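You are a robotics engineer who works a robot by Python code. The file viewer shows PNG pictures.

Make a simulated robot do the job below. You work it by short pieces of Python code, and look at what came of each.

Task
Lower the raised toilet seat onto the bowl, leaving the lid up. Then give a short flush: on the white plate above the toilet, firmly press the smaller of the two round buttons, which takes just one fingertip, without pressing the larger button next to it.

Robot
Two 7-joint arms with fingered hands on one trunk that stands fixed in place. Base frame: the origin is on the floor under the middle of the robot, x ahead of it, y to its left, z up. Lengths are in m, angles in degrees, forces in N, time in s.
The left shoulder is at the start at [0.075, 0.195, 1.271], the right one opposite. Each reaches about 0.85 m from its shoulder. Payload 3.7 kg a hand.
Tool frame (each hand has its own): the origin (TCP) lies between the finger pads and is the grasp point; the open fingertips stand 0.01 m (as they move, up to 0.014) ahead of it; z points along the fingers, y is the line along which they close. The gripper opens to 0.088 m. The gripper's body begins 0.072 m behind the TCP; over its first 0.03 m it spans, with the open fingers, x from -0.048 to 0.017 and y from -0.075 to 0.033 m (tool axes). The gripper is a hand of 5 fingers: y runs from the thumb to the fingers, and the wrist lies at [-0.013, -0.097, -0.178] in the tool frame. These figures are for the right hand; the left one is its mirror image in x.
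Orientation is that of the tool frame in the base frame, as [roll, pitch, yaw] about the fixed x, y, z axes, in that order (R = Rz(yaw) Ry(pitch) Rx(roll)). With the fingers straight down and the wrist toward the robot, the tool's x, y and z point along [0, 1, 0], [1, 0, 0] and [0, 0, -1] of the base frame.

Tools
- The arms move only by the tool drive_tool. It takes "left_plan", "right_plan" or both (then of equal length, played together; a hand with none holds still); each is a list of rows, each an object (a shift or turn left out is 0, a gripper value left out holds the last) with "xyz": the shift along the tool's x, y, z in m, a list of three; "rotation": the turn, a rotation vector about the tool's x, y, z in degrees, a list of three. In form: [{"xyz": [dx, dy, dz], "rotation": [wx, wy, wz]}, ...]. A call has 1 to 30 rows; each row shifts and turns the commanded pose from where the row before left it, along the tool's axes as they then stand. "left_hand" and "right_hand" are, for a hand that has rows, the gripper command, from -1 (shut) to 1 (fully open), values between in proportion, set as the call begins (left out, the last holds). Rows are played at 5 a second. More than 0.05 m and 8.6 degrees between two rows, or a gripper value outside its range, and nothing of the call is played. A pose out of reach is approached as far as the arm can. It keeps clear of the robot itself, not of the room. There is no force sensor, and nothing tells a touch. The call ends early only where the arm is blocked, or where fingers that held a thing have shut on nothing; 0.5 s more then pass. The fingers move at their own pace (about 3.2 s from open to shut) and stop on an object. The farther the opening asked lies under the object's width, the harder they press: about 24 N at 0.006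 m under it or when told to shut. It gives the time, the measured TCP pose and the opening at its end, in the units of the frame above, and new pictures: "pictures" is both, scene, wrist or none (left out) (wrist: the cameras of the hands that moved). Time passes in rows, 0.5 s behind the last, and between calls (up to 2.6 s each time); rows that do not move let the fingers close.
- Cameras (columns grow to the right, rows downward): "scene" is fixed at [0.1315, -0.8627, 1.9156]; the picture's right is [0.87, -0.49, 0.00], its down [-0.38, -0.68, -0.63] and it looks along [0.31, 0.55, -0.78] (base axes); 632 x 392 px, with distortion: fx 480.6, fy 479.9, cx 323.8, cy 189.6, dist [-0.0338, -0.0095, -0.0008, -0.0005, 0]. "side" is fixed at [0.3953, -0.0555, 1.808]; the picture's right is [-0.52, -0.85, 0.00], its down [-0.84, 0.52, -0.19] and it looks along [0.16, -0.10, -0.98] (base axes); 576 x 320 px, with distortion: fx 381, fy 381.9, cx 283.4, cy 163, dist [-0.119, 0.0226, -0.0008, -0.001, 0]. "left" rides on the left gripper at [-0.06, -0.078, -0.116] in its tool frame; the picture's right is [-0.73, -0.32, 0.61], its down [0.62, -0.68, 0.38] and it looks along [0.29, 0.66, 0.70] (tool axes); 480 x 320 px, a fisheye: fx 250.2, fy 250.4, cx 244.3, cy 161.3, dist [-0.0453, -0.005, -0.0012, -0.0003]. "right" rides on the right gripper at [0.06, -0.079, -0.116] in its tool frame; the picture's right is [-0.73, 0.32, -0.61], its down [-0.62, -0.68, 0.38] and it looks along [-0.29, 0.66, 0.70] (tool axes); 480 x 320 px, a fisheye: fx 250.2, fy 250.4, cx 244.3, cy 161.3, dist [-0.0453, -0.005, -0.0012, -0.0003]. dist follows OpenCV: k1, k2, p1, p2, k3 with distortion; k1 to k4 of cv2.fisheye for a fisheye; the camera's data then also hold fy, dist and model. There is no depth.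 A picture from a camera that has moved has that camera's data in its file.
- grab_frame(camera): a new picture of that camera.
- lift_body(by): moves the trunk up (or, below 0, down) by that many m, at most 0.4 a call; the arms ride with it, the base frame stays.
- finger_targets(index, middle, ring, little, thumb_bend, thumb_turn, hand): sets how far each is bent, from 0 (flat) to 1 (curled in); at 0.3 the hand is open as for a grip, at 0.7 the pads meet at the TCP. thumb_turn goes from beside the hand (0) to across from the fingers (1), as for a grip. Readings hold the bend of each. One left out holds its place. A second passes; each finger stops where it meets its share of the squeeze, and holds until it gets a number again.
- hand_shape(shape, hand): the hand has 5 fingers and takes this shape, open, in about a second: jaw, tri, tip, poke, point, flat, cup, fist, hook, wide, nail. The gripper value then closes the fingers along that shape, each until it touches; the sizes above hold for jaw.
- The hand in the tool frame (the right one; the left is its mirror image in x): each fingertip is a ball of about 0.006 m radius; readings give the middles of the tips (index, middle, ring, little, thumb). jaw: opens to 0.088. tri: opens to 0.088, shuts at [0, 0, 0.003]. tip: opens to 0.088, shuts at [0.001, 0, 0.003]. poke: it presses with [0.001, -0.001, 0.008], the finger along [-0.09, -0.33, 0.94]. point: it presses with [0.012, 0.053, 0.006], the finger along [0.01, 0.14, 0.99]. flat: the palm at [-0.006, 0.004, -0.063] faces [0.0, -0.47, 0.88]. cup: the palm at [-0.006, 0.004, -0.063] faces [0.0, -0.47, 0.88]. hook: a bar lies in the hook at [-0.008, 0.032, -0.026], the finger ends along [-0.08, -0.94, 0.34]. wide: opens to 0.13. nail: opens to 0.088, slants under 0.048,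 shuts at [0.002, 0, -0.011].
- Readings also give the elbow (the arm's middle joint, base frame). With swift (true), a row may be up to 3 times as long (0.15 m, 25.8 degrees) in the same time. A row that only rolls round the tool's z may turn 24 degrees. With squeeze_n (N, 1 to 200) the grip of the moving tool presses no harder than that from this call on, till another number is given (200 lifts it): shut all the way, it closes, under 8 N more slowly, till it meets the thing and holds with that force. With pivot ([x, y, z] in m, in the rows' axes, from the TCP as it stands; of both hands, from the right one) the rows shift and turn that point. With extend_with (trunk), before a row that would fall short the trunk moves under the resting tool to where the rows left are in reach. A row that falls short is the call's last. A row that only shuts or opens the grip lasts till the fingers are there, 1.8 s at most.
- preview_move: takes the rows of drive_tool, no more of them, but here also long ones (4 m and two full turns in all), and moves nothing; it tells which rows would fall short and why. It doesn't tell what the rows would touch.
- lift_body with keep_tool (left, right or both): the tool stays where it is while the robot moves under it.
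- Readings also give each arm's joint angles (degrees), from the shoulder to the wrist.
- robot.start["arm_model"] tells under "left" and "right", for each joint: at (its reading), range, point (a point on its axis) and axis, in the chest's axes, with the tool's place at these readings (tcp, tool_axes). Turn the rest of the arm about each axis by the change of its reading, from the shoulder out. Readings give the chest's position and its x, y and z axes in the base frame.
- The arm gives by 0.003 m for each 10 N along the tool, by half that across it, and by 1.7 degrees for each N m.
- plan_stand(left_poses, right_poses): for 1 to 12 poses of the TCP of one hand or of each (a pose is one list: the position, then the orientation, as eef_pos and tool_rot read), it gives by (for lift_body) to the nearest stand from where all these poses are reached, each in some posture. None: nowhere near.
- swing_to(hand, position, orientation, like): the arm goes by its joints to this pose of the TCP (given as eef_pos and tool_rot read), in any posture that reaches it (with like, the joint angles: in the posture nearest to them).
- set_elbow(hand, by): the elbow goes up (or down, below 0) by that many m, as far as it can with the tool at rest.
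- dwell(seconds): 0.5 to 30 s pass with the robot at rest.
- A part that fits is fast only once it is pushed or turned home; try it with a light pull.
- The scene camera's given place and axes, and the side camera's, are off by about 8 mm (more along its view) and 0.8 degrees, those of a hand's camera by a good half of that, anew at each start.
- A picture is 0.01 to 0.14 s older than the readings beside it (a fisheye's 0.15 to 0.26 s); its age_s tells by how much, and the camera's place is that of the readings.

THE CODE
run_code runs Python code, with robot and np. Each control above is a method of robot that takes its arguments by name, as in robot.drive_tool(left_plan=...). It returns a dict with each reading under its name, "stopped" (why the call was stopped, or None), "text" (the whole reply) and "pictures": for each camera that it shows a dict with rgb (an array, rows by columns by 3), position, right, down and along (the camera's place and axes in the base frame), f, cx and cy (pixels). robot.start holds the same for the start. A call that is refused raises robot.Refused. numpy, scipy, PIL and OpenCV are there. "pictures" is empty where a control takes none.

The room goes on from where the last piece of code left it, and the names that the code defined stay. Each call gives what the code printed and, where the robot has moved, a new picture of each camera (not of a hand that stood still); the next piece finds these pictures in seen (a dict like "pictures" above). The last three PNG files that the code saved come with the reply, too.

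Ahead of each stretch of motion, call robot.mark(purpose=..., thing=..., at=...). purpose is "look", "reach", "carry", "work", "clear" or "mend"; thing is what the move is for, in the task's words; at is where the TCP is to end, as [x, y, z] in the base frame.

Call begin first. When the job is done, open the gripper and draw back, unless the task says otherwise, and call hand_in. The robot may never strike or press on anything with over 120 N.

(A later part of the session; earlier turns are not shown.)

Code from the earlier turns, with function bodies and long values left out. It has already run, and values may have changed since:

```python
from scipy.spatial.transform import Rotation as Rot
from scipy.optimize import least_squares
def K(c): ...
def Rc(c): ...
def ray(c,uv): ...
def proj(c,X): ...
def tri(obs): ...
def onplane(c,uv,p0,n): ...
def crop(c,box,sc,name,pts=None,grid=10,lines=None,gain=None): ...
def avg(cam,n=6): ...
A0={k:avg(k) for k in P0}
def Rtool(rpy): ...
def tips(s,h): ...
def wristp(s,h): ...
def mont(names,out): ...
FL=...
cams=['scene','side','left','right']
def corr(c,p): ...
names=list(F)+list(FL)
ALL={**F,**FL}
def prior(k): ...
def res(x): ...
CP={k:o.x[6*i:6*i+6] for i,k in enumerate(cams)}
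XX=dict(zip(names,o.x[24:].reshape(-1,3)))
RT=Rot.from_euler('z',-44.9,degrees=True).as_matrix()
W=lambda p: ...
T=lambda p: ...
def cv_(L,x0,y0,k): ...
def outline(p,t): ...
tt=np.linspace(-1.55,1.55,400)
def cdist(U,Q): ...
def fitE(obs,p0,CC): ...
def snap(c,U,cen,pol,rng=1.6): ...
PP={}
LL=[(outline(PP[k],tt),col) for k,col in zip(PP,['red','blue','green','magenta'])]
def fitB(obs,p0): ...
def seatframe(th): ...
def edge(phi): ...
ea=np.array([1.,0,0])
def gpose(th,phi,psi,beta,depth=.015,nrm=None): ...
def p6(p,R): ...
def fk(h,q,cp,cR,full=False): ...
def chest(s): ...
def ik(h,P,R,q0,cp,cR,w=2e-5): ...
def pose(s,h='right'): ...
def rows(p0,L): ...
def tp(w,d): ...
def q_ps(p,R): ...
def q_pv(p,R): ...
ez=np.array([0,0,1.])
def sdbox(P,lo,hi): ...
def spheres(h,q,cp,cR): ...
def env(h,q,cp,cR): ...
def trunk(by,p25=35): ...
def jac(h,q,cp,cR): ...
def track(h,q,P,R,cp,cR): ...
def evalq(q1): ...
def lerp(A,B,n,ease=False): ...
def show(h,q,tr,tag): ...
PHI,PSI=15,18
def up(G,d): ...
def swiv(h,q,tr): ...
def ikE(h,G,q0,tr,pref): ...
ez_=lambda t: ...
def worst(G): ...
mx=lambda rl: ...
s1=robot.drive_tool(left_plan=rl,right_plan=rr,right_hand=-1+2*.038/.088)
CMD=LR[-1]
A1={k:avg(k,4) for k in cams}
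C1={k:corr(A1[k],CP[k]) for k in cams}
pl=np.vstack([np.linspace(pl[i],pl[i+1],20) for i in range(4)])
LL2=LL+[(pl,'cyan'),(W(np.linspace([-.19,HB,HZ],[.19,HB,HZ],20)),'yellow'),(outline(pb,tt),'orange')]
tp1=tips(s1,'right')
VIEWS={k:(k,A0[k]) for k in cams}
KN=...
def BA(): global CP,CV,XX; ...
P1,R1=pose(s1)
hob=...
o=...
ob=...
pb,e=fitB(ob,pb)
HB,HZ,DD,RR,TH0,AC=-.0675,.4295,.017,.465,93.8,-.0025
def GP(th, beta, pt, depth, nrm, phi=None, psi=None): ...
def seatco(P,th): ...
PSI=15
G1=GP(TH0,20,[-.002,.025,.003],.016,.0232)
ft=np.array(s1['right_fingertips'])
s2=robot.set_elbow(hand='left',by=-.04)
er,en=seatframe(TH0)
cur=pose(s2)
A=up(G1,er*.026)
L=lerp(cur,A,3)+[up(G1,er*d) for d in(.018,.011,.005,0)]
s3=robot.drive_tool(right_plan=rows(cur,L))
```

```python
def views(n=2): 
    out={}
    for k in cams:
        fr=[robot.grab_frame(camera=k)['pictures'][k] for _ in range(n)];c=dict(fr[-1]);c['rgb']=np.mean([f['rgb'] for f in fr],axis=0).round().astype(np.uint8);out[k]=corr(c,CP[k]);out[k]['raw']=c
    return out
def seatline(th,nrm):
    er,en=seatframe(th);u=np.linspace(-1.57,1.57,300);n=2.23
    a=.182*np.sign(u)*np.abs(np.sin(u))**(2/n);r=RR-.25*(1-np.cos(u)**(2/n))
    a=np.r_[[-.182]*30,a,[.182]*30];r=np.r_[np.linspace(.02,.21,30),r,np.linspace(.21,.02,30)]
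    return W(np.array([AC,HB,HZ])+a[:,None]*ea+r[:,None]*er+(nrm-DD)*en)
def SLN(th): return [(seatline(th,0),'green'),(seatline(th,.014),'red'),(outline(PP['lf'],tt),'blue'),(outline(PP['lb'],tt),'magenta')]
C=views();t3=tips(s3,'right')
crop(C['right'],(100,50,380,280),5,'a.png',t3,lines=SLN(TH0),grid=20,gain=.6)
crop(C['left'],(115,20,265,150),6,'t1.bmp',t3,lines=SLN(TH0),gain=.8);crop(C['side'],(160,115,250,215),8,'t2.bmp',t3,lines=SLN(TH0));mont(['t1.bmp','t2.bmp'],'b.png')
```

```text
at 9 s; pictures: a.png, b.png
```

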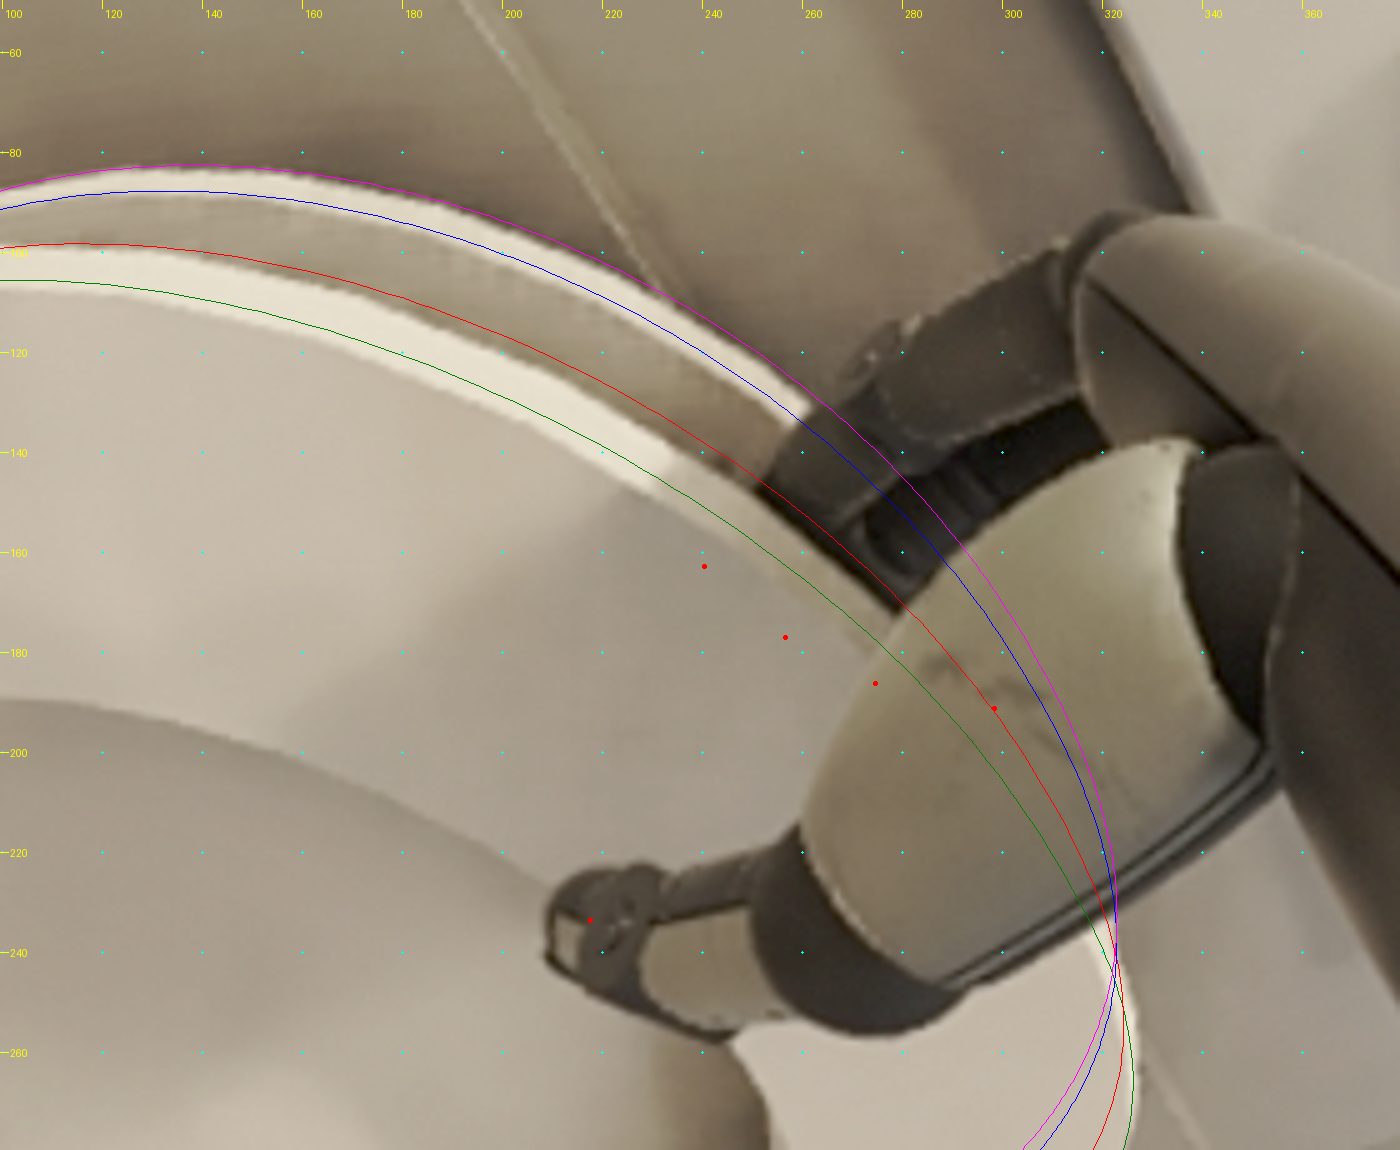

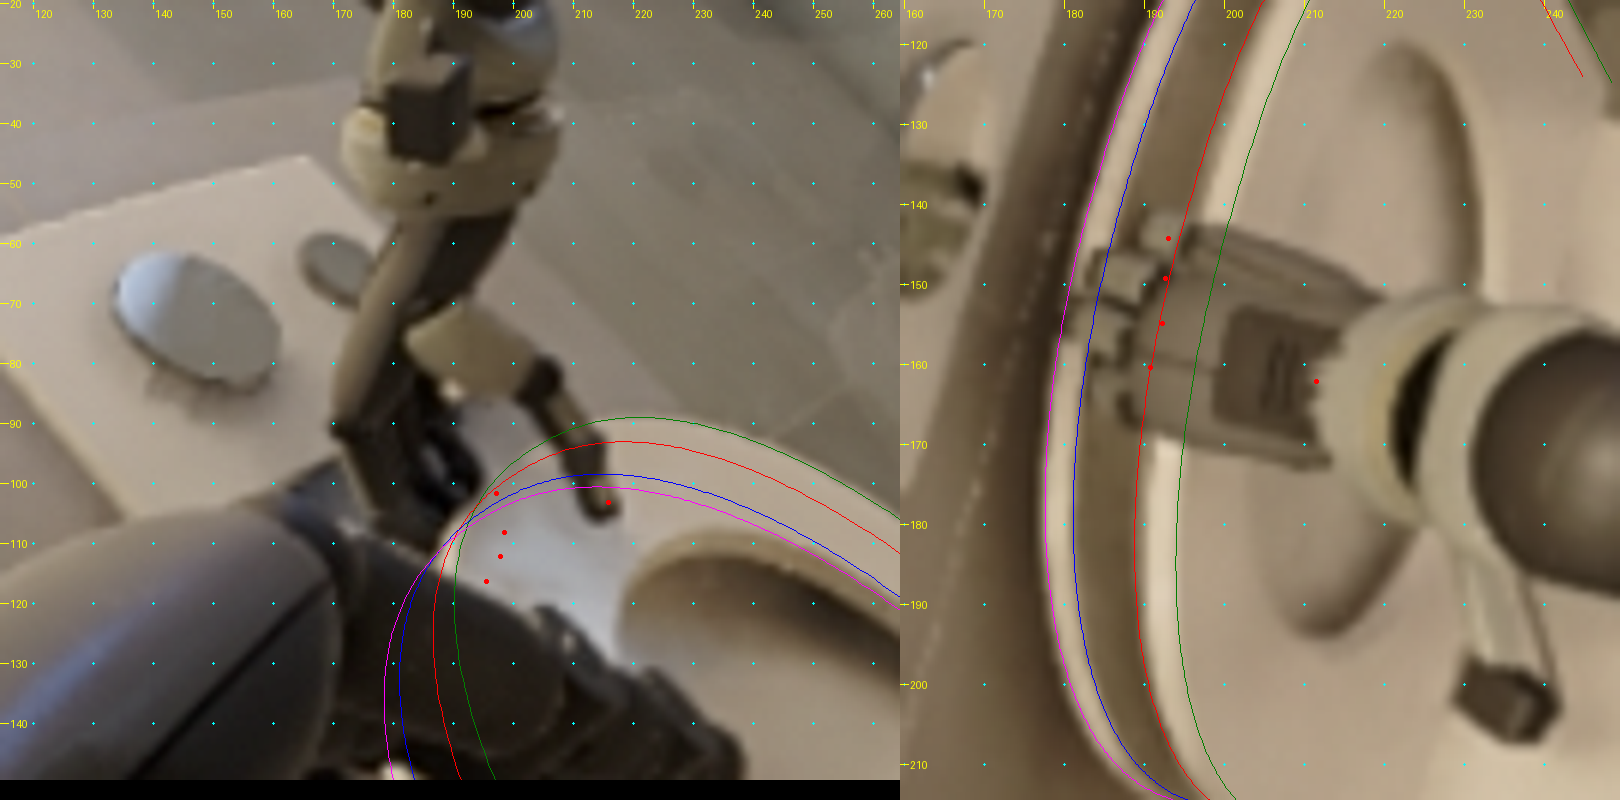

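```python
def compose(G,rw):
    p,R=G
    for r in rw: p=p+R@np.array(r['xyz']);R=R@Rot.from_rotvec(r['rotation'],degrees=True).as_matrix()
    return p,R
CMD=compose(CMD,rows(cur,L));print(np.round(p6(*CMD),4))
bt=lambda th:np.interp(th,[0,30,70,93.8],[-27,-17,4,20])
dp=lambda th:np.interp(th,[0,30,70,93.8],[.028,.028,.025,.023])
ARC=lambda th:GP(th,bt(th),[0,-.0005,.003],dp(th),.007)
L=[ARC(th) for th in [92.4,92.3,92.1,91.6,90.8,89.8,88.6,87.2,85.5,83.5,81,78.5,76,73.5,71.5,70]]
rw=rows(CMD,L);print(rw[0],mx(rw))
robot.mark(purpose='work',thing='toilet seat',at=ARC(2)[0].tolist())
s4=robot.drive_tool(right_plan=rw,right_hand=-1+2*.019/.088);CMD=L[-1];print(s4['text']);print(np.round(p6(*CMD),4));print(seatco(tips(s4,'right'),70))
C=views();t3=tips(s4,'right')
crop(C['right'],(60,40,380,320),4,'a.png',t3,lines=SLN(70),grid=20,gain=.6)
crop(C['left'],(170,0,360,150),6,'t1.bmp',t3,lines=SLN(70),gain=.8);crop(C['side'],(190,100,330,250),6,'t2.bmp',t3,lines=SLN(70));mont(['t1.bmp','t2.bmp'],'b.png')
```

```text
[  0.6648   0.0215   0.8671 163.9392  14.8209 136.2156]
{'xyz': [-0.002199741585487209, -0.0002545683544411161, -0.001950268082655093], 'rotation': [-0.39184071282742117, -0.28728837396536044, 0.39189196136696064]} (np.float64(0.01907857354781915), np.float64(0.9785731991754975))
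clock: 13.1
left_eef_pos: [0.3238, 0.1011, 0.7695]
left_tool_rot: [142.2, 0.1, 64.9]
left_opening: 0.0877
left_shape: jaw
left_bend: [0.3, 0.3, 0.3, 0.3, 0.3, 0.97]
left_fingertips: [[-0.0044, 0.0495, 0.0022], [0.0089, 0.0505, 0.0022], [0.023, 0.0497, 0.0004], [0.0363, 0.048, -0.0158], [-0.0005, -0.0498, 0.0014]]
left_joint angles: [-13.0, 42.7, -50.8, 106.7, -95.4, -31.8, 118.5]
left_elbow: [0.0103, 0.4041, 1.0166]
right_eef_pos: [0.5464, -0.0975, 0.8384]
right_tool_rot: [155.4, 14.0, 129.9]
right_opening: 0.0165
right_shape: jaw
right_bend: [0.62, 0.61, 0.62, 0.62, 0.61, 1.0]
right_fingertips: [[0.0051, 0.0152, 0.0035], [-0.01, 0.0151, 0.004], [-0.0226, 0.0144, -0.0004], [-0.0367, 0.0171, -0.01], [-0.0002, -0.0172, 0.0029]]
right_joint angles: [20.6, 36.7, -45.1, 99.5, 17.5, -24.3, 6.3]
right_elbow: [0.1711, -0.3754, 1.0096]
right joints allow a turn about the tool's z of: [60.0, -30.0]
trunk travel left (down, up): [-0.289, 0.126]
chest position: [0.0541, 0.0002, 1.2733]
chest axes: [[0.9966, 0.0, -0.0825], [0.0, 1.0, 0.0], [0.0825, 0.0, 0.9966]]
[  0.548   -0.0987   0.8378 155.3531  14.0761 129.8638]
[[ 0.0231  0.0227]
 [ 0.0236  0.0226]
 [ 0.0179  0.0216]
 [ 0.0058  0.0236]
 [ 0.0249 -0.0097]]
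at 13 s; pictures: scene, right, side, a.png, b.png
```

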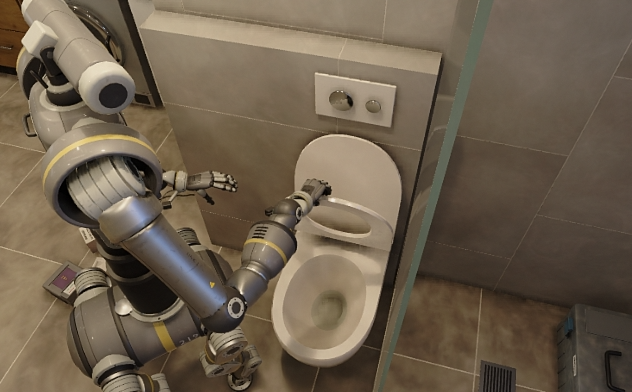

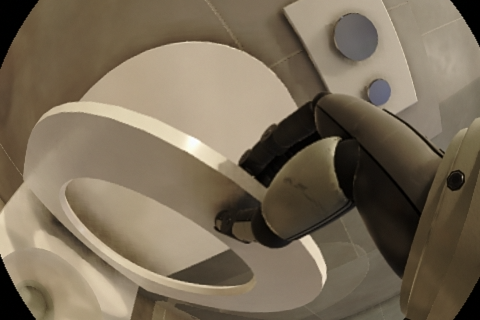

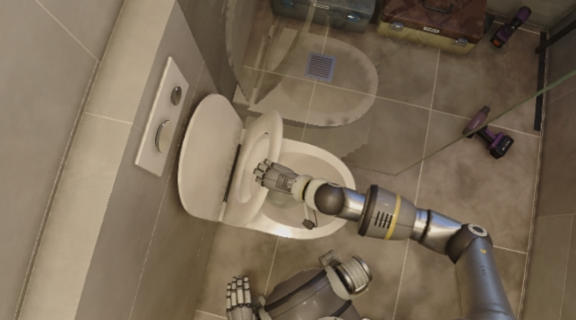

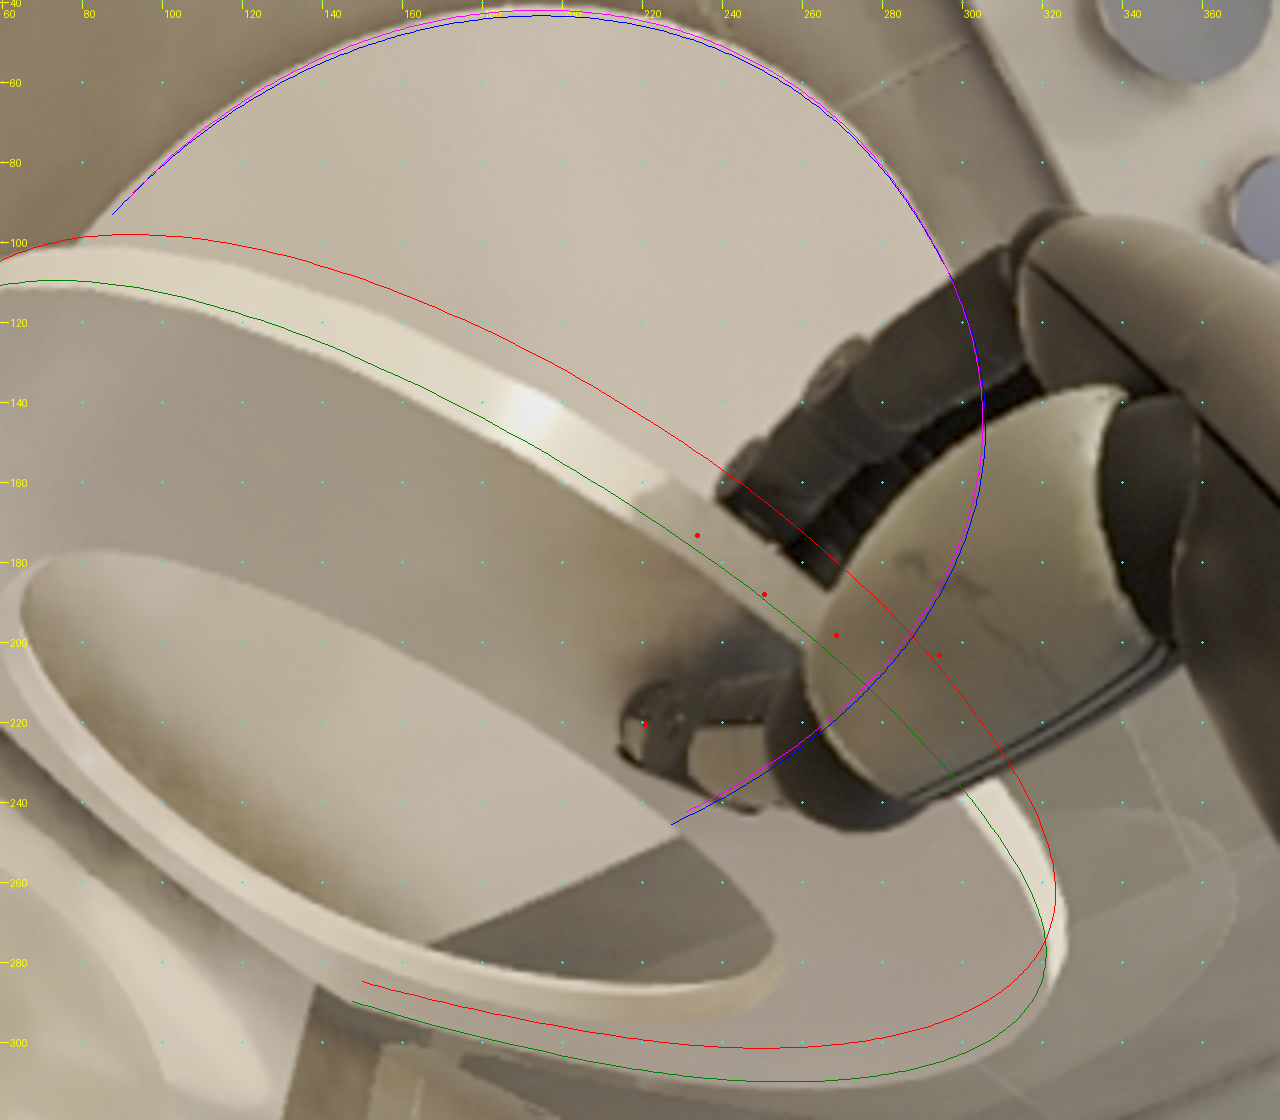

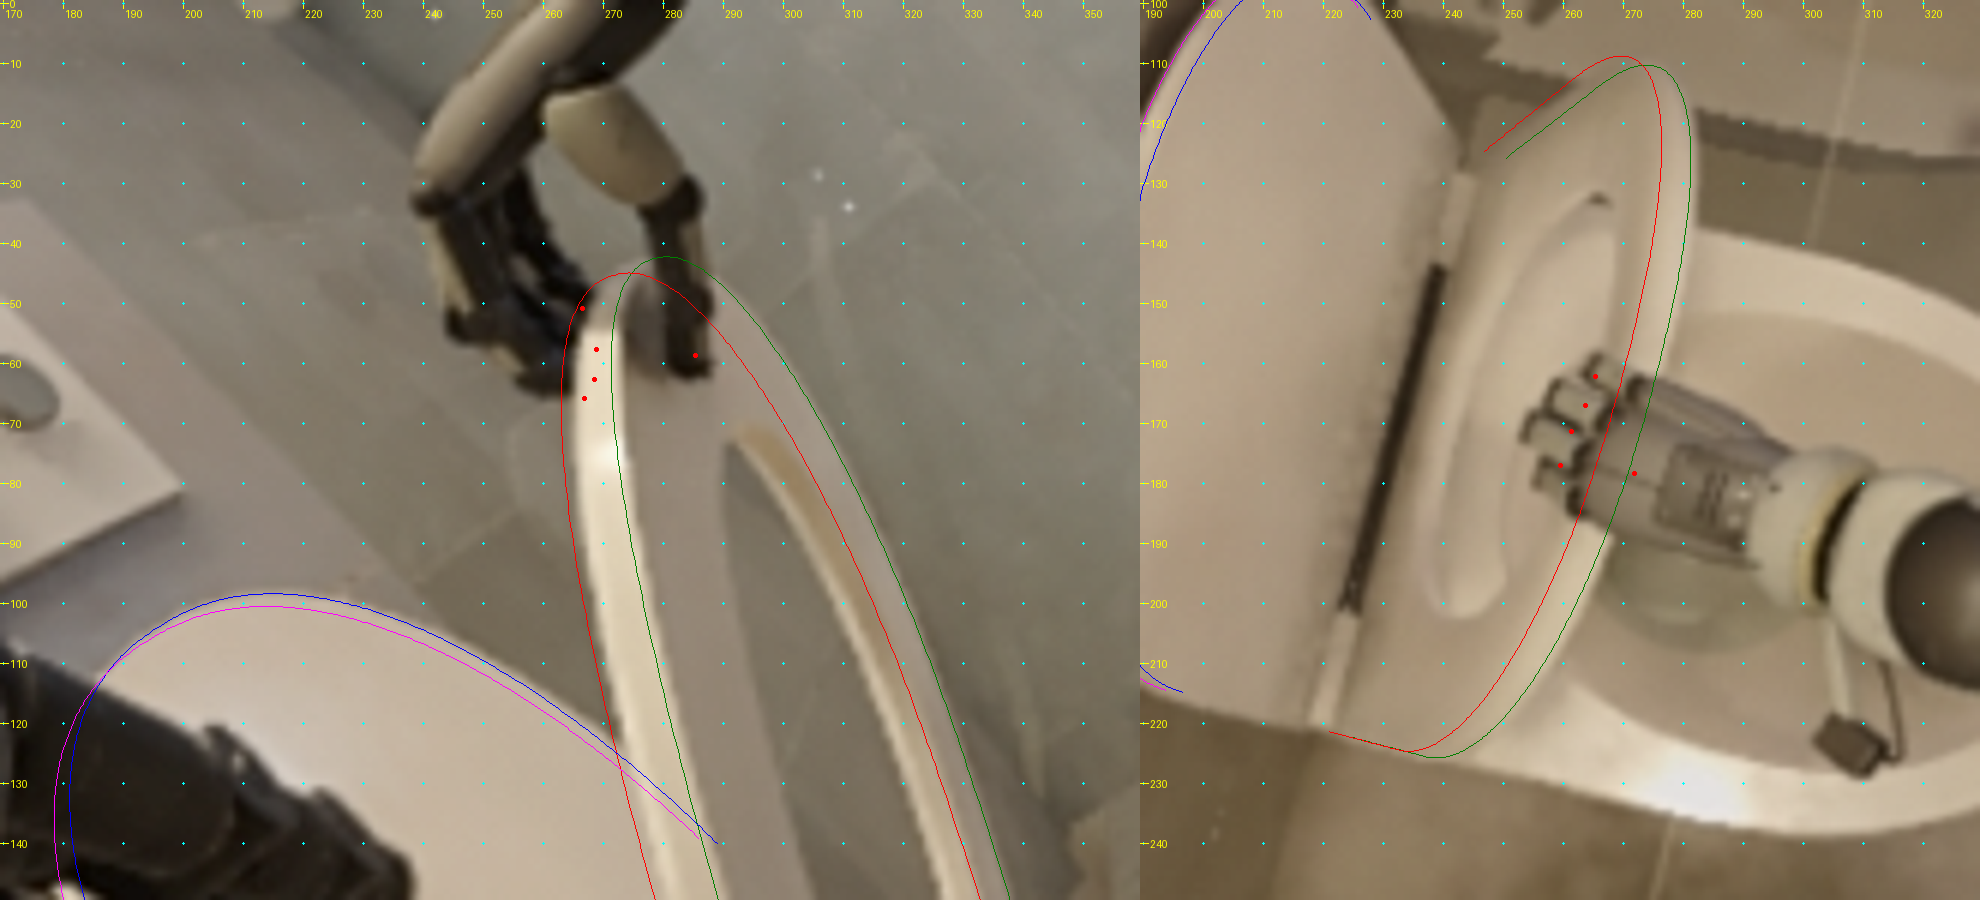

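```python
td=lambda th:np.interp(th,[0,30,70],[.021,.023,.024])
ARC=lambda th,ty=-.0195:GP(th,bt(th),[0,ty,.003],td(th),-.0065)
L=[ARC(th) for th in [68.5,66.5,64,61,58,55,52,49,46,43,40,37.5,35.5,34]]
rw=rows(CMD,L);print(rw[0],mx(rw));pv=robot.preview_move(right_plan=rw)['text'];print(pv)
if pv.startswith('every'):
    s5=robot.drive_tool(right_plan=rw,right_hand=-1+2*.024/.088);CMD=L[-1];print(s5['text']);print(np.round(p6(*CMD),4));print(seatco(tips(s5,'right'),34))
    C=views();t3=tips(s5,'right')
    crop(C['right'],(20,40,380,320),4,'a.png',t3,lines=SLN(34),grid=20,gain=.6)
    crop(C['left'],(320,10,480,170),6,'t1.bmp',t3,lines=SLN(34),gain=.8);crop(C['side'],(220,100,380,260),6,'t2.bmp',t3,lines=SLN(34));mont(['t1.bmp','t2.bmp'],'b.png')
```

```text
{'xyz': [6.747972762779269e-05, -0.00586386663076763, -0.0022606940504032776], 'rotation': [-0.661391752381569, -0.024418823844282803, 0.38745165324105574]} (np.float64(0.02292115912472139), np.float64(1.533814845111046))
every row is in reach
right fingertips at the last pose, as now bent (base frame): [[0.412, -0.23, 0.677], [0.42, -0.243, 0.679], [0.424, -0.255, 0.683], [0.426, -0.267, 0.694], [0.395, -0.25, 0.657]]
clock: 16.4
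left_eef_pos: [0.3239, 0.1009, 0.7695]
left_tool_rot: [142.2, 0.1, 64.9]
left_opening: 0.0877
left_shape: jaw
left_bend: [0.3, 0.3, 0.3, 0.3, 0.3, 0.97]
left_fingertips: [[-0.0044, 0.0495, 0.0022], [0.0089, 0.0505, 0.0022], [0.023, 0.0497, 0.0004], [0.0363, 0.048, -0.0158], [-0.0005, -0.0498, 0.0014]]
left_joint angles: [-13.0, 42.7, -50.8, 106.7, -95.3, -31.8, 118.5]
left_elbow: [0.0103, 0.4041, 1.0166]
right_eef_pos: [0.4033, -0.2447, 0.6679]
right_tool_rot: [138.1, 8.2, 122.6]
right_opening: 0.0241
right_shape: jaw
right_bend: [0.59, 0.58, 0.59, 0.6, 0.58, 1.0]
right_fingertips: [[0.0053, 0.0185, 0.0035], [-0.01, 0.0185, 0.0037], [-0.0231, 0.0182, 0.0], [-0.0363, 0.0195, -0.0108], [0.0001, -0.0183, 0.0025]]
right_joint angles: [-2.5, 34.7, -34.9, 61.3, 9.5, 41.8, 9.5]
right_elbow: [0.066, -0.3704, 0.9886]
right joints allow a turn about the tool's z of: [90.0, -210.0]
trunk travel left (down, up): [-0.289, 0.126]
chest position: [0.0542, -0.0001, 1.2732]
chest axes: [[0.9966, 0.0, -0.0827], [0.0, 1.0, 0.0002], [0.0827, -0.0002, 0.9966]]
[  0.4047  -0.2437   0.6695 137.9853   8.3216 122.5757]
[[ 0.0327  0.0278]
 [ 0.0326  0.0277]
 [ 0.0274  0.0284]
 [ 0.0149  0.0324]
 [ 0.0223 -0.0075]]
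at 16 s; pictures: scene, right, side, a.png, b.png
```

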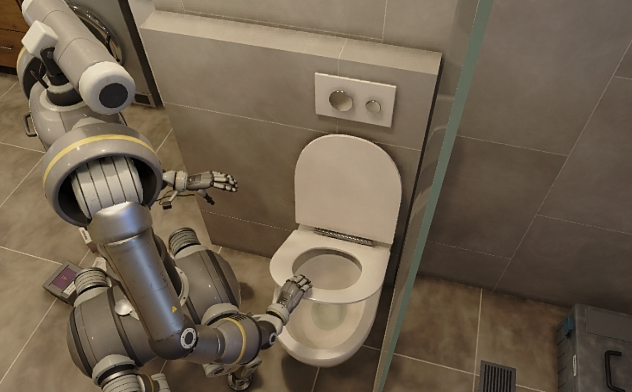

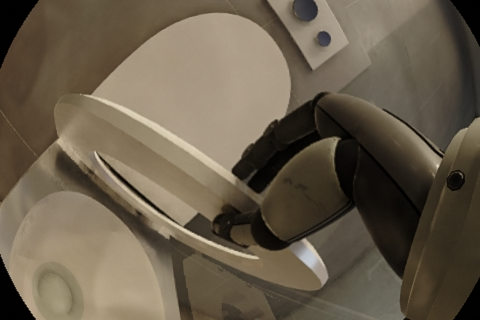

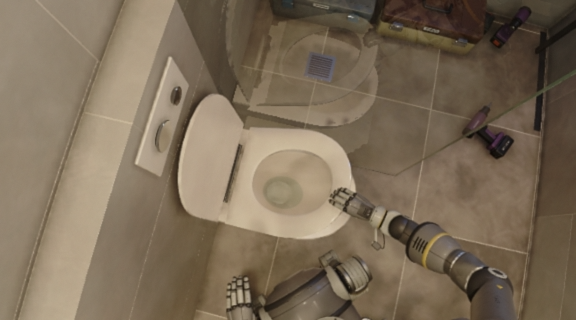

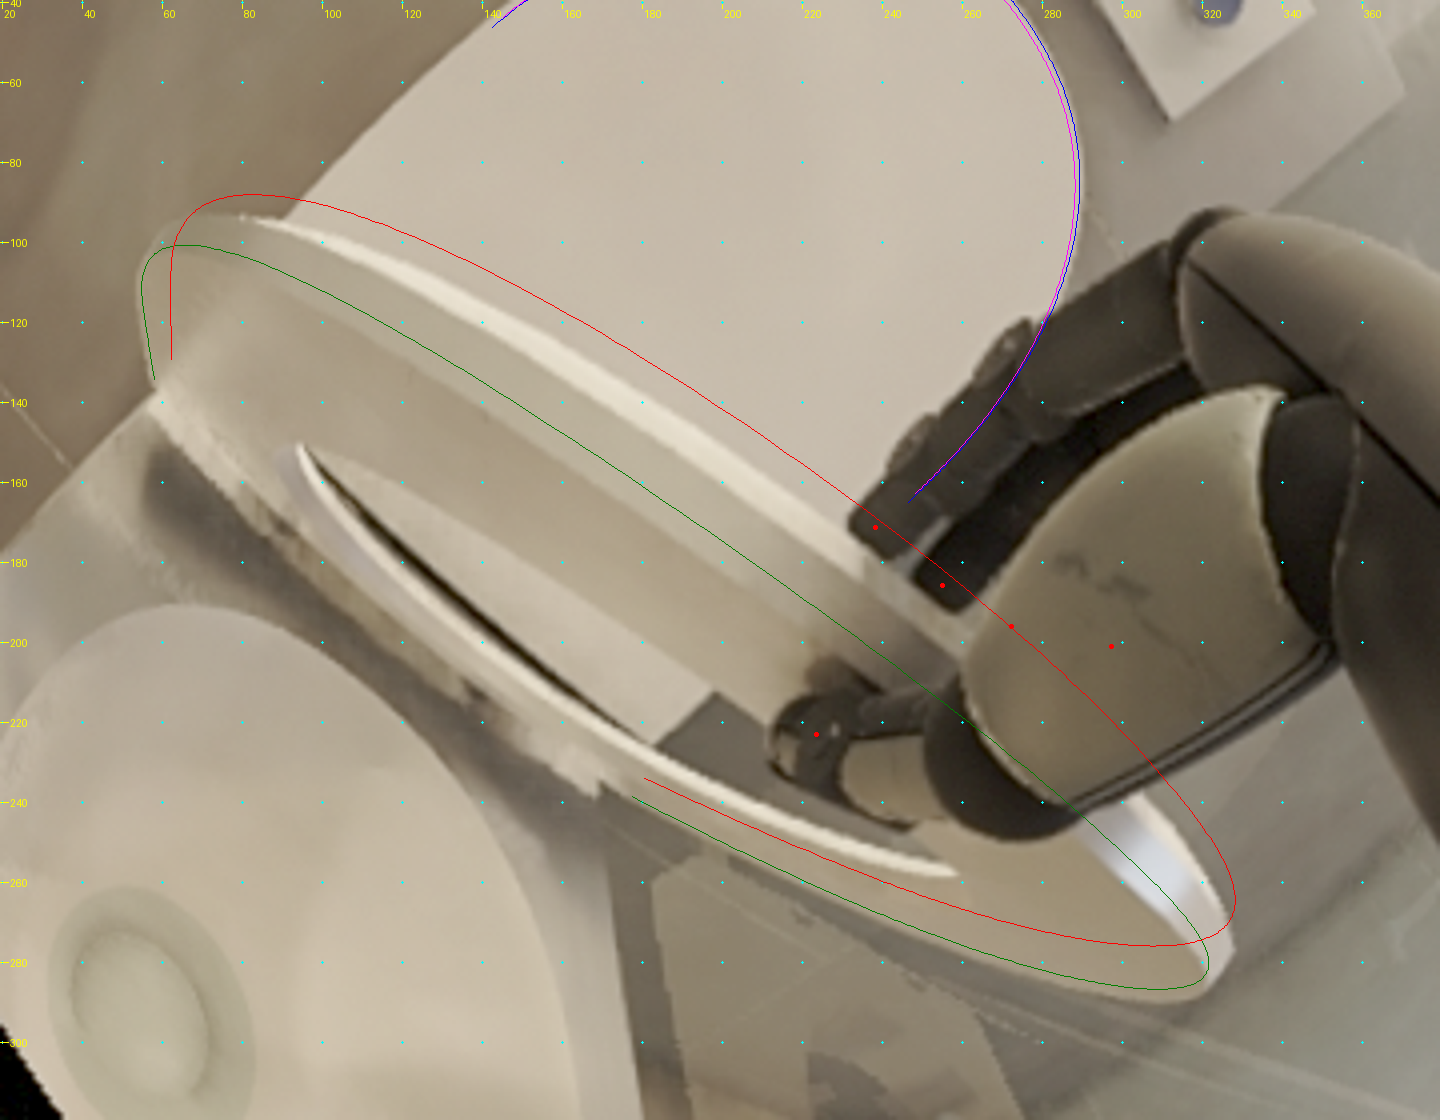

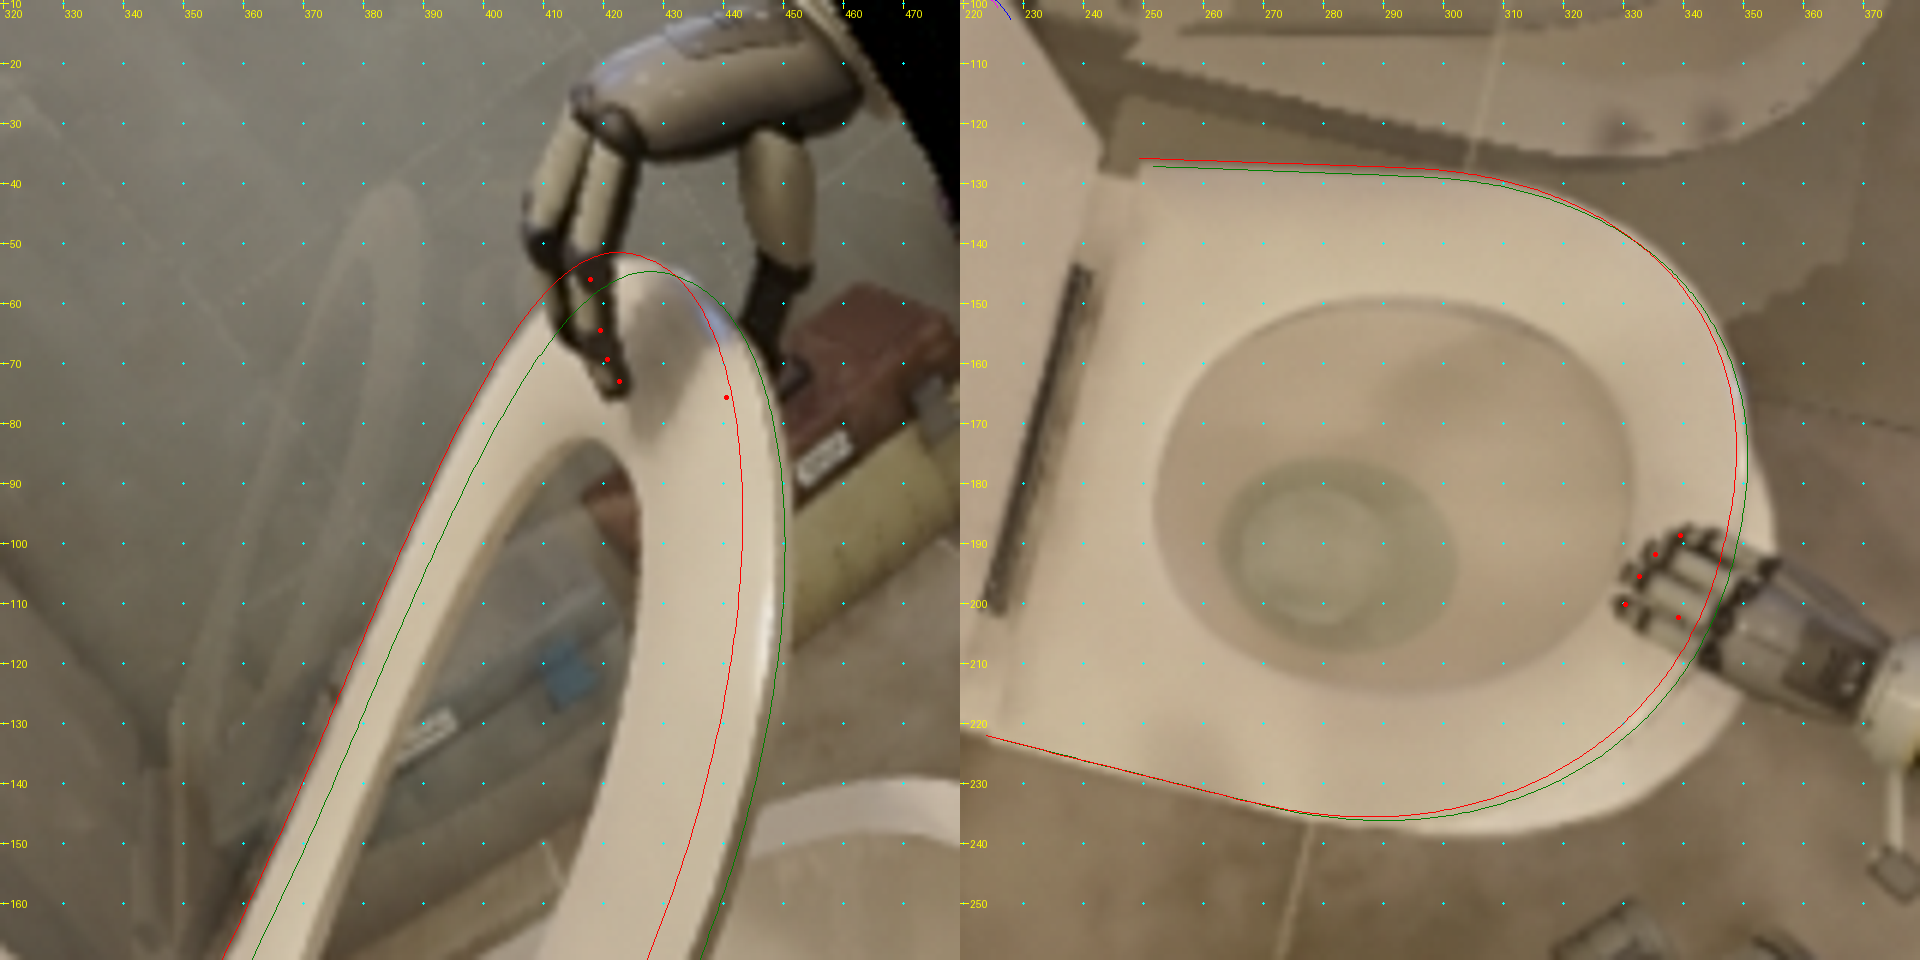

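```python
s6=robot.lift_body(by=-.15,keep_tool='right');print(s6['text'])
print(seatco(tips(s6,'right'),34))
def clr(s):
    for h in('left','right'):
        e=env(h,s[h+'_joint angles'],*chest(s));print(h,{k:round(v.min(),3) for k,v in e.items()})
clr(s6)
```

```text
clock: 19.3
left_eef_pos: [0.3217, 0.0996, 0.62]
left_tool_rot: [142.0, -0.1, 65.0]
left_opening: 0.0877
left_shape: jaw
left_bend: [0.3, 0.3, 0.3, 0.3, 0.3, 0.97]
left_fingertips: [[-0.0044, 0.0495, 0.0022], [0.0089, 0.0505, 0.0022], [0.023, 0.0497, 0.0004], [0.0363, 0.048, -0.0158], [-0.0005, -0.0498, 0.0014]]
left_joint angles: [-2.3, 45.9, -55.5, 110.1, -108.3, -44.0, 122.3]
left_elbow: [0.0791, 0.4181, 0.8936]
right_eef_pos: [0.403, -0.2438, 0.669]
right_tool_rot: [138.1, 8.3, 122.6]
right_opening: 0.0228
right_shape: jaw
right_bend: [0.59, 0.58, 0.59, 0.6, 0.59, 1.0]
right_fingertips: [[0.0053, 0.0185, 0.0035], [-0.01, 0.0185, 0.0037], [-0.0231, 0.0182, 0.0], [-0.0363, 0.0195, -0.0108], [-0.0008, -0.0183, 0.0017]]
right_joint angles: [-21.8, 46.8, -7.2, 111.2, 15.9, 27.0, 0.8]
right_elbow: [0.0307, -0.4353, 0.9489]
trunk travel left (down, up): [-0.139, 0.276]
chest position: [0.1735, -0.0001, 1.1253]
chest axes: [[0.8781, 0.0001, -0.4784], [0.0, 1.0, 0.0002], [0.4784, -0.0002, 0.8781]]
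[[ 0.0322  0.0289]
 [ 0.0322  0.0289]
 [ 0.027   0.0296]
 [ 0.0145  0.0336]
 [ 0.0211 -0.0061]]
left {'wall': np.float64(0.174), 'glass': np.float64(0.516), 'toilet': np.float64(0.111)}
right {'wall': np.float64(0.39), 'glass': np.float64(0.222), 'toilet': np.float64(-0.011)}
at 19 s; pictures: scene, left, side
```

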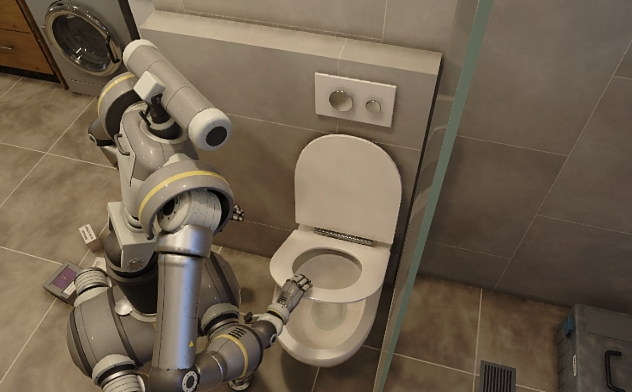

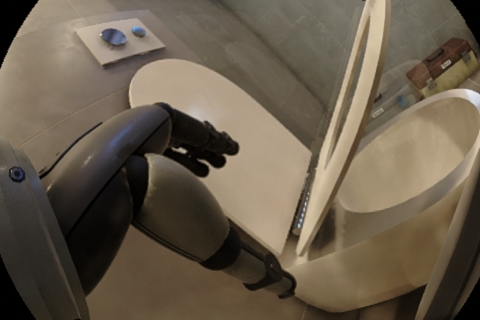

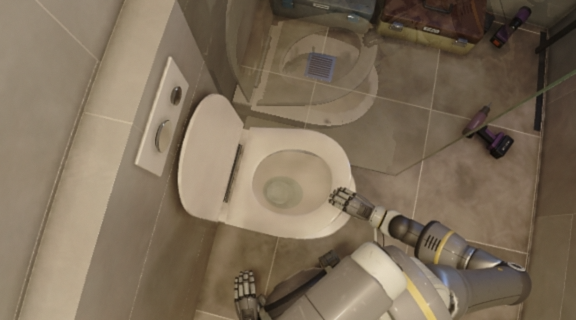

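```python
L=[ARC(th,-.0185) for th in [32.5,30.5,28,25.5,23,20.5,18,16.2,15]]
rw=rows(CMD,L);pv=robot.preview_move(right_plan=rw)['text'];print(pv)
if pv.startswith('every'):
    s7=robot.drive_tool(right_plan=rw);CMD=L[-1];print(s7['stopped'],s7['right_eef_pos'],s7['right_tool_rot'],np.round(p6(*CMD),4));sc_=seatco(tips(s7,'right'),15);print(sc_)
    if s7['stopped'] is None and sc_[4,0]>.016:
        s8=robot.lift_body(by=-.115,keep_tool='both');print(s8['text']);print(seatco(tips(s8,'right'),15));clr(s8)
        C=views();t3=tips(s8,'right')
        crop(C['right'],(20,40,380,320),4,'a.png',t3,lines=SLN(15)+[(outline(pb,tt),'orange')],grid=20,gain=.6)
        crop(C['left'],(280,10,480,290),4,'b.png',t3,lines=SLN(15)+[(outline(pb,tt),'orange')],gain=.8,grid=20)
```

```text
every row is in reach
right fingertips at the last pose, as now bent (base frame): [[0.371, -0.272, 0.548], [0.379, -0.285, 0.549], [0.383, -0.297, 0.552], [0.383, -0.312, 0.56], [0.355, -0.289, 0.521]]
None [0.3619, -0.2836, 0.5352] [126.7, 3.7, 120.6] [  0.364   -0.2848   0.5368 126.5108   3.841  120.5892]
[[ 0.0353  0.0259]
 [ 0.0355  0.0258]
 [ 0.0305  0.0269]
 [ 0.0187  0.0321]
 [ 0.0203 -0.0077]]
clock: 23.9
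left_eef_pos: [0.322, 0.0997, 0.6199]
left_tool_rot: [141.7, 0.0, 65.0]
left_opening: 0.0877
left_shape: jaw
left_bend: [0.3, 0.3, 0.3, 0.3, 0.3, 0.97]
left_fingertips: [[-0.0044, 0.0495, 0.0022], [0.0089, 0.0505, 0.0022], [0.023, 0.0497, 0.0004], [0.0363, 0.048, -0.0158], [-0.0005, -0.0498, 0.0014]]
left_joint angles: [-5.5, 54.1, -50.3, 132.2, -114.0, -49.0, 110.9]
left_elbow: [0.1075, 0.452, 0.8556]
right_eef_pos: [0.3622, -0.2847, 0.5357]
right_tool_rot: [126.5, 3.7, 120.2]
right_opening: 0.0237
right_shape: jaw
right_bend: [0.59, 0.58, 0.59, 0.6, 0.58, 1.0]
right_fingertips: [[0.0053, 0.0185, 0.0035], [-0.01, 0.0185, 0.0037], [-0.0231, 0.0182, 0.0], [-0.0363, 0.0195, -0.0108], [0.0, -0.0178, 0.002]]
right_joint angles: [-10.7, 44.5, -9.0, 94.3, 15.2, 63.0, 1.3]
right_elbow: [0.0745, -0.4271, 0.8464]
trunk travel left (down, up): [-0.024, 0.391]
chest position: [0.2584, -0.0005, 1.0083]
chest axes: [[0.6473, 0.0002, -0.7622], [0.0, 1.0, 0.0002], [0.7622, -0.0001, 0.6473]]
[[ 0.035   0.0263]
 [ 0.0349  0.0261]
 [ 0.0297  0.0272]
 [ 0.0177  0.0324]
 [ 0.0201 -0.0068]]
left {'wall': np.float64(0.13), 'glass': np.float64(0.516), 'toilet': np.float64(0.111)}
right {'wall': np.float64(0.456), 'glass': np.float64(0.22), 'toilet': np.float64(-0.003)}
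at 24 s; pictures: scene, right, side, a.png, b.png
```

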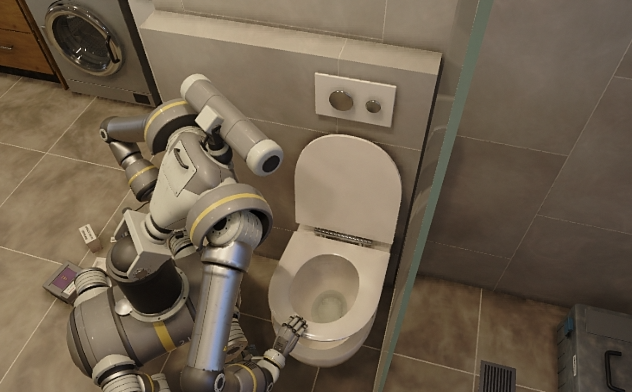

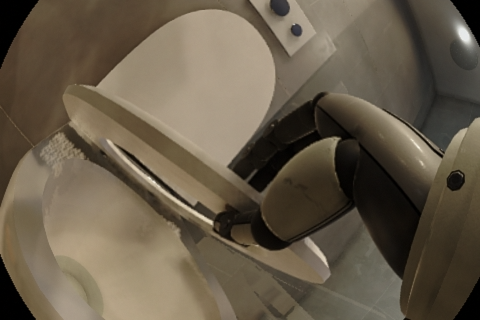

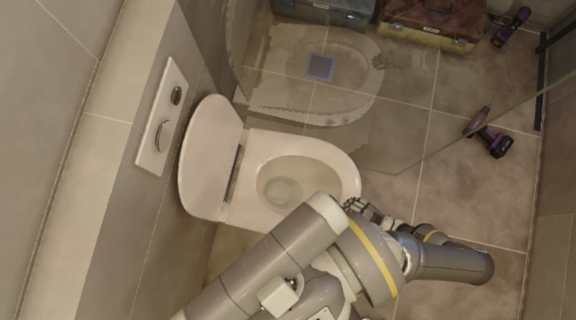

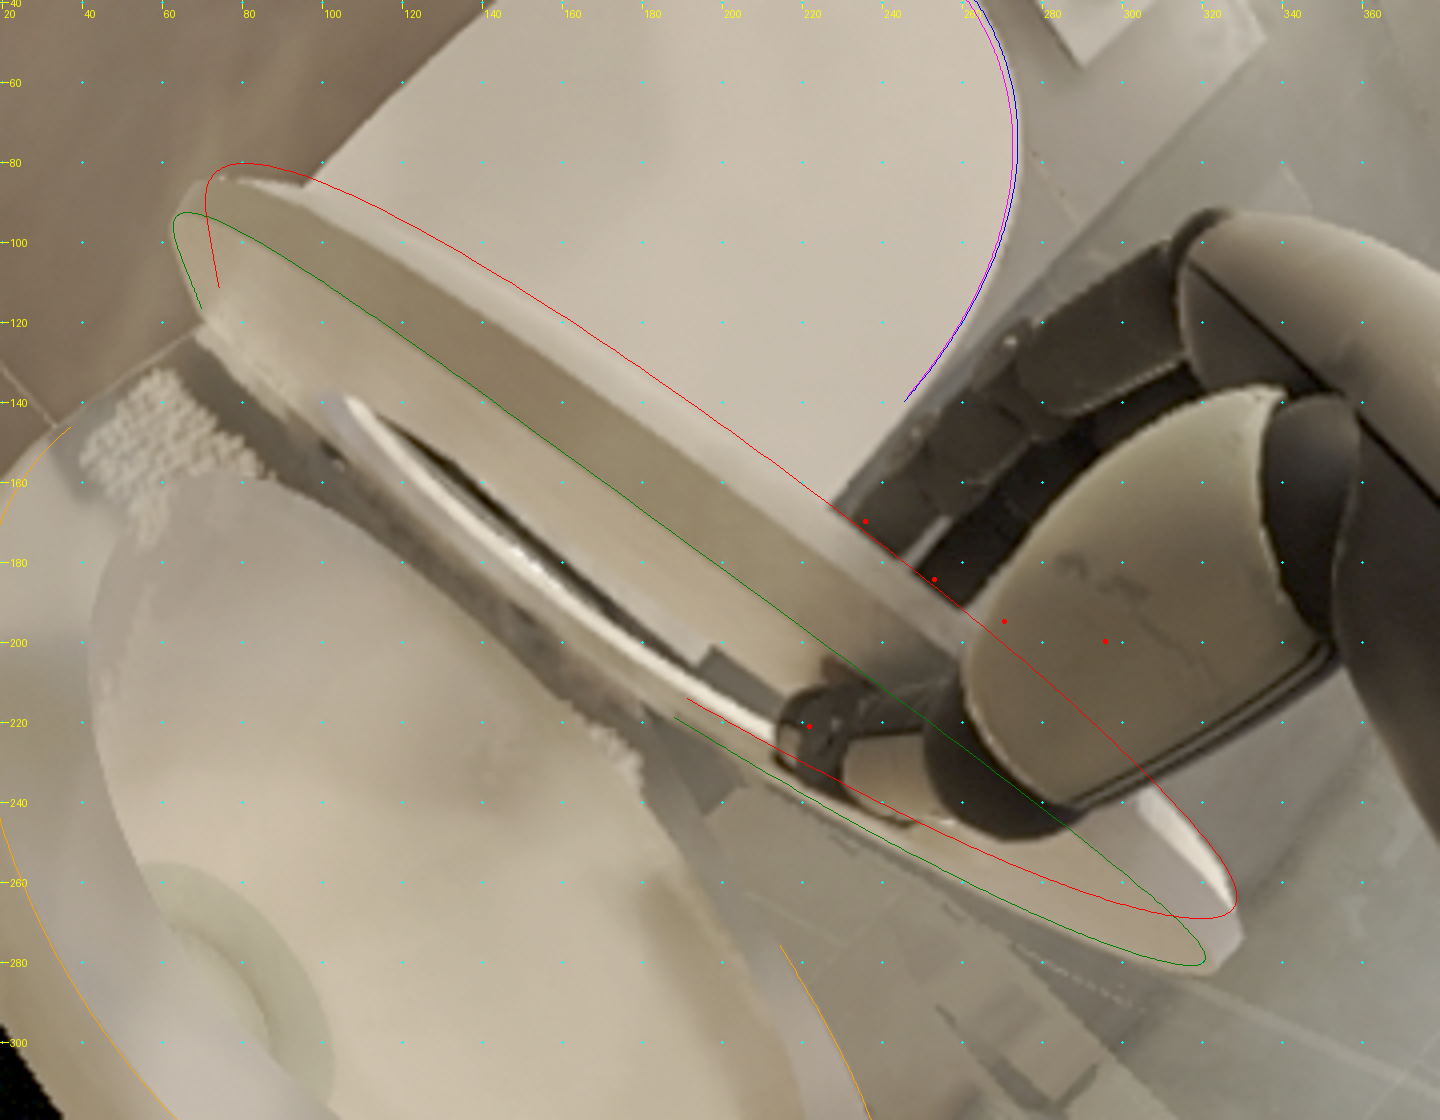

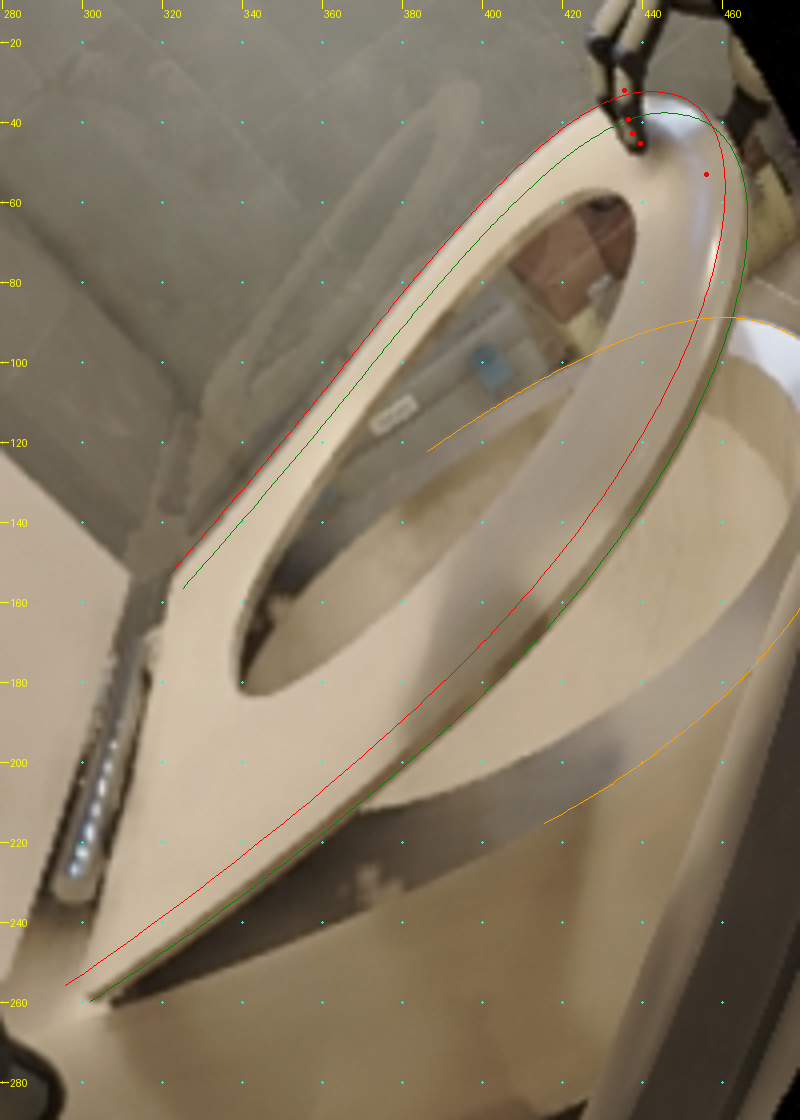

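```python
CB=dict(CV);CB['left8']=C['left'];CB['right8']=C['right']
def fitB2(obs,p0):
    f=lambda p:np.concatenate([cdist(proj(CB[c],outline(p,tt)),Q)/.3 for c,Q in obs.items()]+[[(p[3]+np.pi/2)/.0001,(p[6]-2.25)/.1]])
    o=least_squares(f,p0,x_scale=[.01]*6+[.1],loss='soft_l1');return o.x,np.sqrt(np.mean(o.fun**2))*.3
ob['left8']=cv_([(740,317),(770,319),(795,332),(560,712),(640,662)],280,10,4)
pb2,e=fitB2(ob,pb);print(pb2,e)
crop(C['right'],(0,110,260,320),5,'a.png',lines=[(outline(pb2,tt),'orange')],grid=20,gain=.8)
def TG(zt,depth,beta,ty=-.0198):
    # thumb tip centre at height zt and 'depth' inside the seat's edge
    th=np.degrees(np.arcsin((zt+.0065+DD-HZ)/.44));P,R=GP(th,beta,[0,ty,.0025],depth,-.0065);P=P+ez*(zt-(P+R@[0,ty,.0025])[2]);return P,R
D1=[TG(*a) for a in [(.512,.022,-22.3),(.497,.022,-22.8),(.481,.0215,-23.4),(.466,.021,-24),(.452,.0205,-24.5),(.441,.020,-25),(.432,.0195,-25.3),(.426,.019,-25.6),(.422,.0185,-25.8),(.4195,.018,-26)]]
D2=[TG(*a) for a in [(.4175,.014,-26),(.416,.010,-26),(.415,.006,-26),(.4145,.003,-26),(.414,.001,-26),(.413,-.001,-26),(.412,-.003,-26),(.411,-.005,-26),(.410,-.008,-26),(.410,-.013,-26.5),(.411,-.02,-27),(.414,-.028,-28)]]
rw=rows(CMD,D1+D2);print(rw[0],tips(s8,'right')[4]);print(robot.preview_move(right_plan=rw)['text'])
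```

```text
[-0.0039 -0.5283  0.4067 -1.5708  0.1777  0.2425  2.2689] 2.364876142629716
{'xyz': [5.425852830731762e-05, -0.006234834945191179, 0.0038715548100312406], 'rotation': [-0.7236869829204526, 0.10341784471432255, 0.2540512047959653]} [ 0.3549 -0.2901  0.5202]
every row is in reach
right fingertips at the last pose, as now bent (base frame): [[0.32, -0.307, 0.446], [0.327, -0.32, 0.446], [0.331, -0.333, 0.448], [0.331, -0.348, 0.454], [0.306, -0.321, 0.415]]
at 24 s; pictures: scene, side, a.png
```

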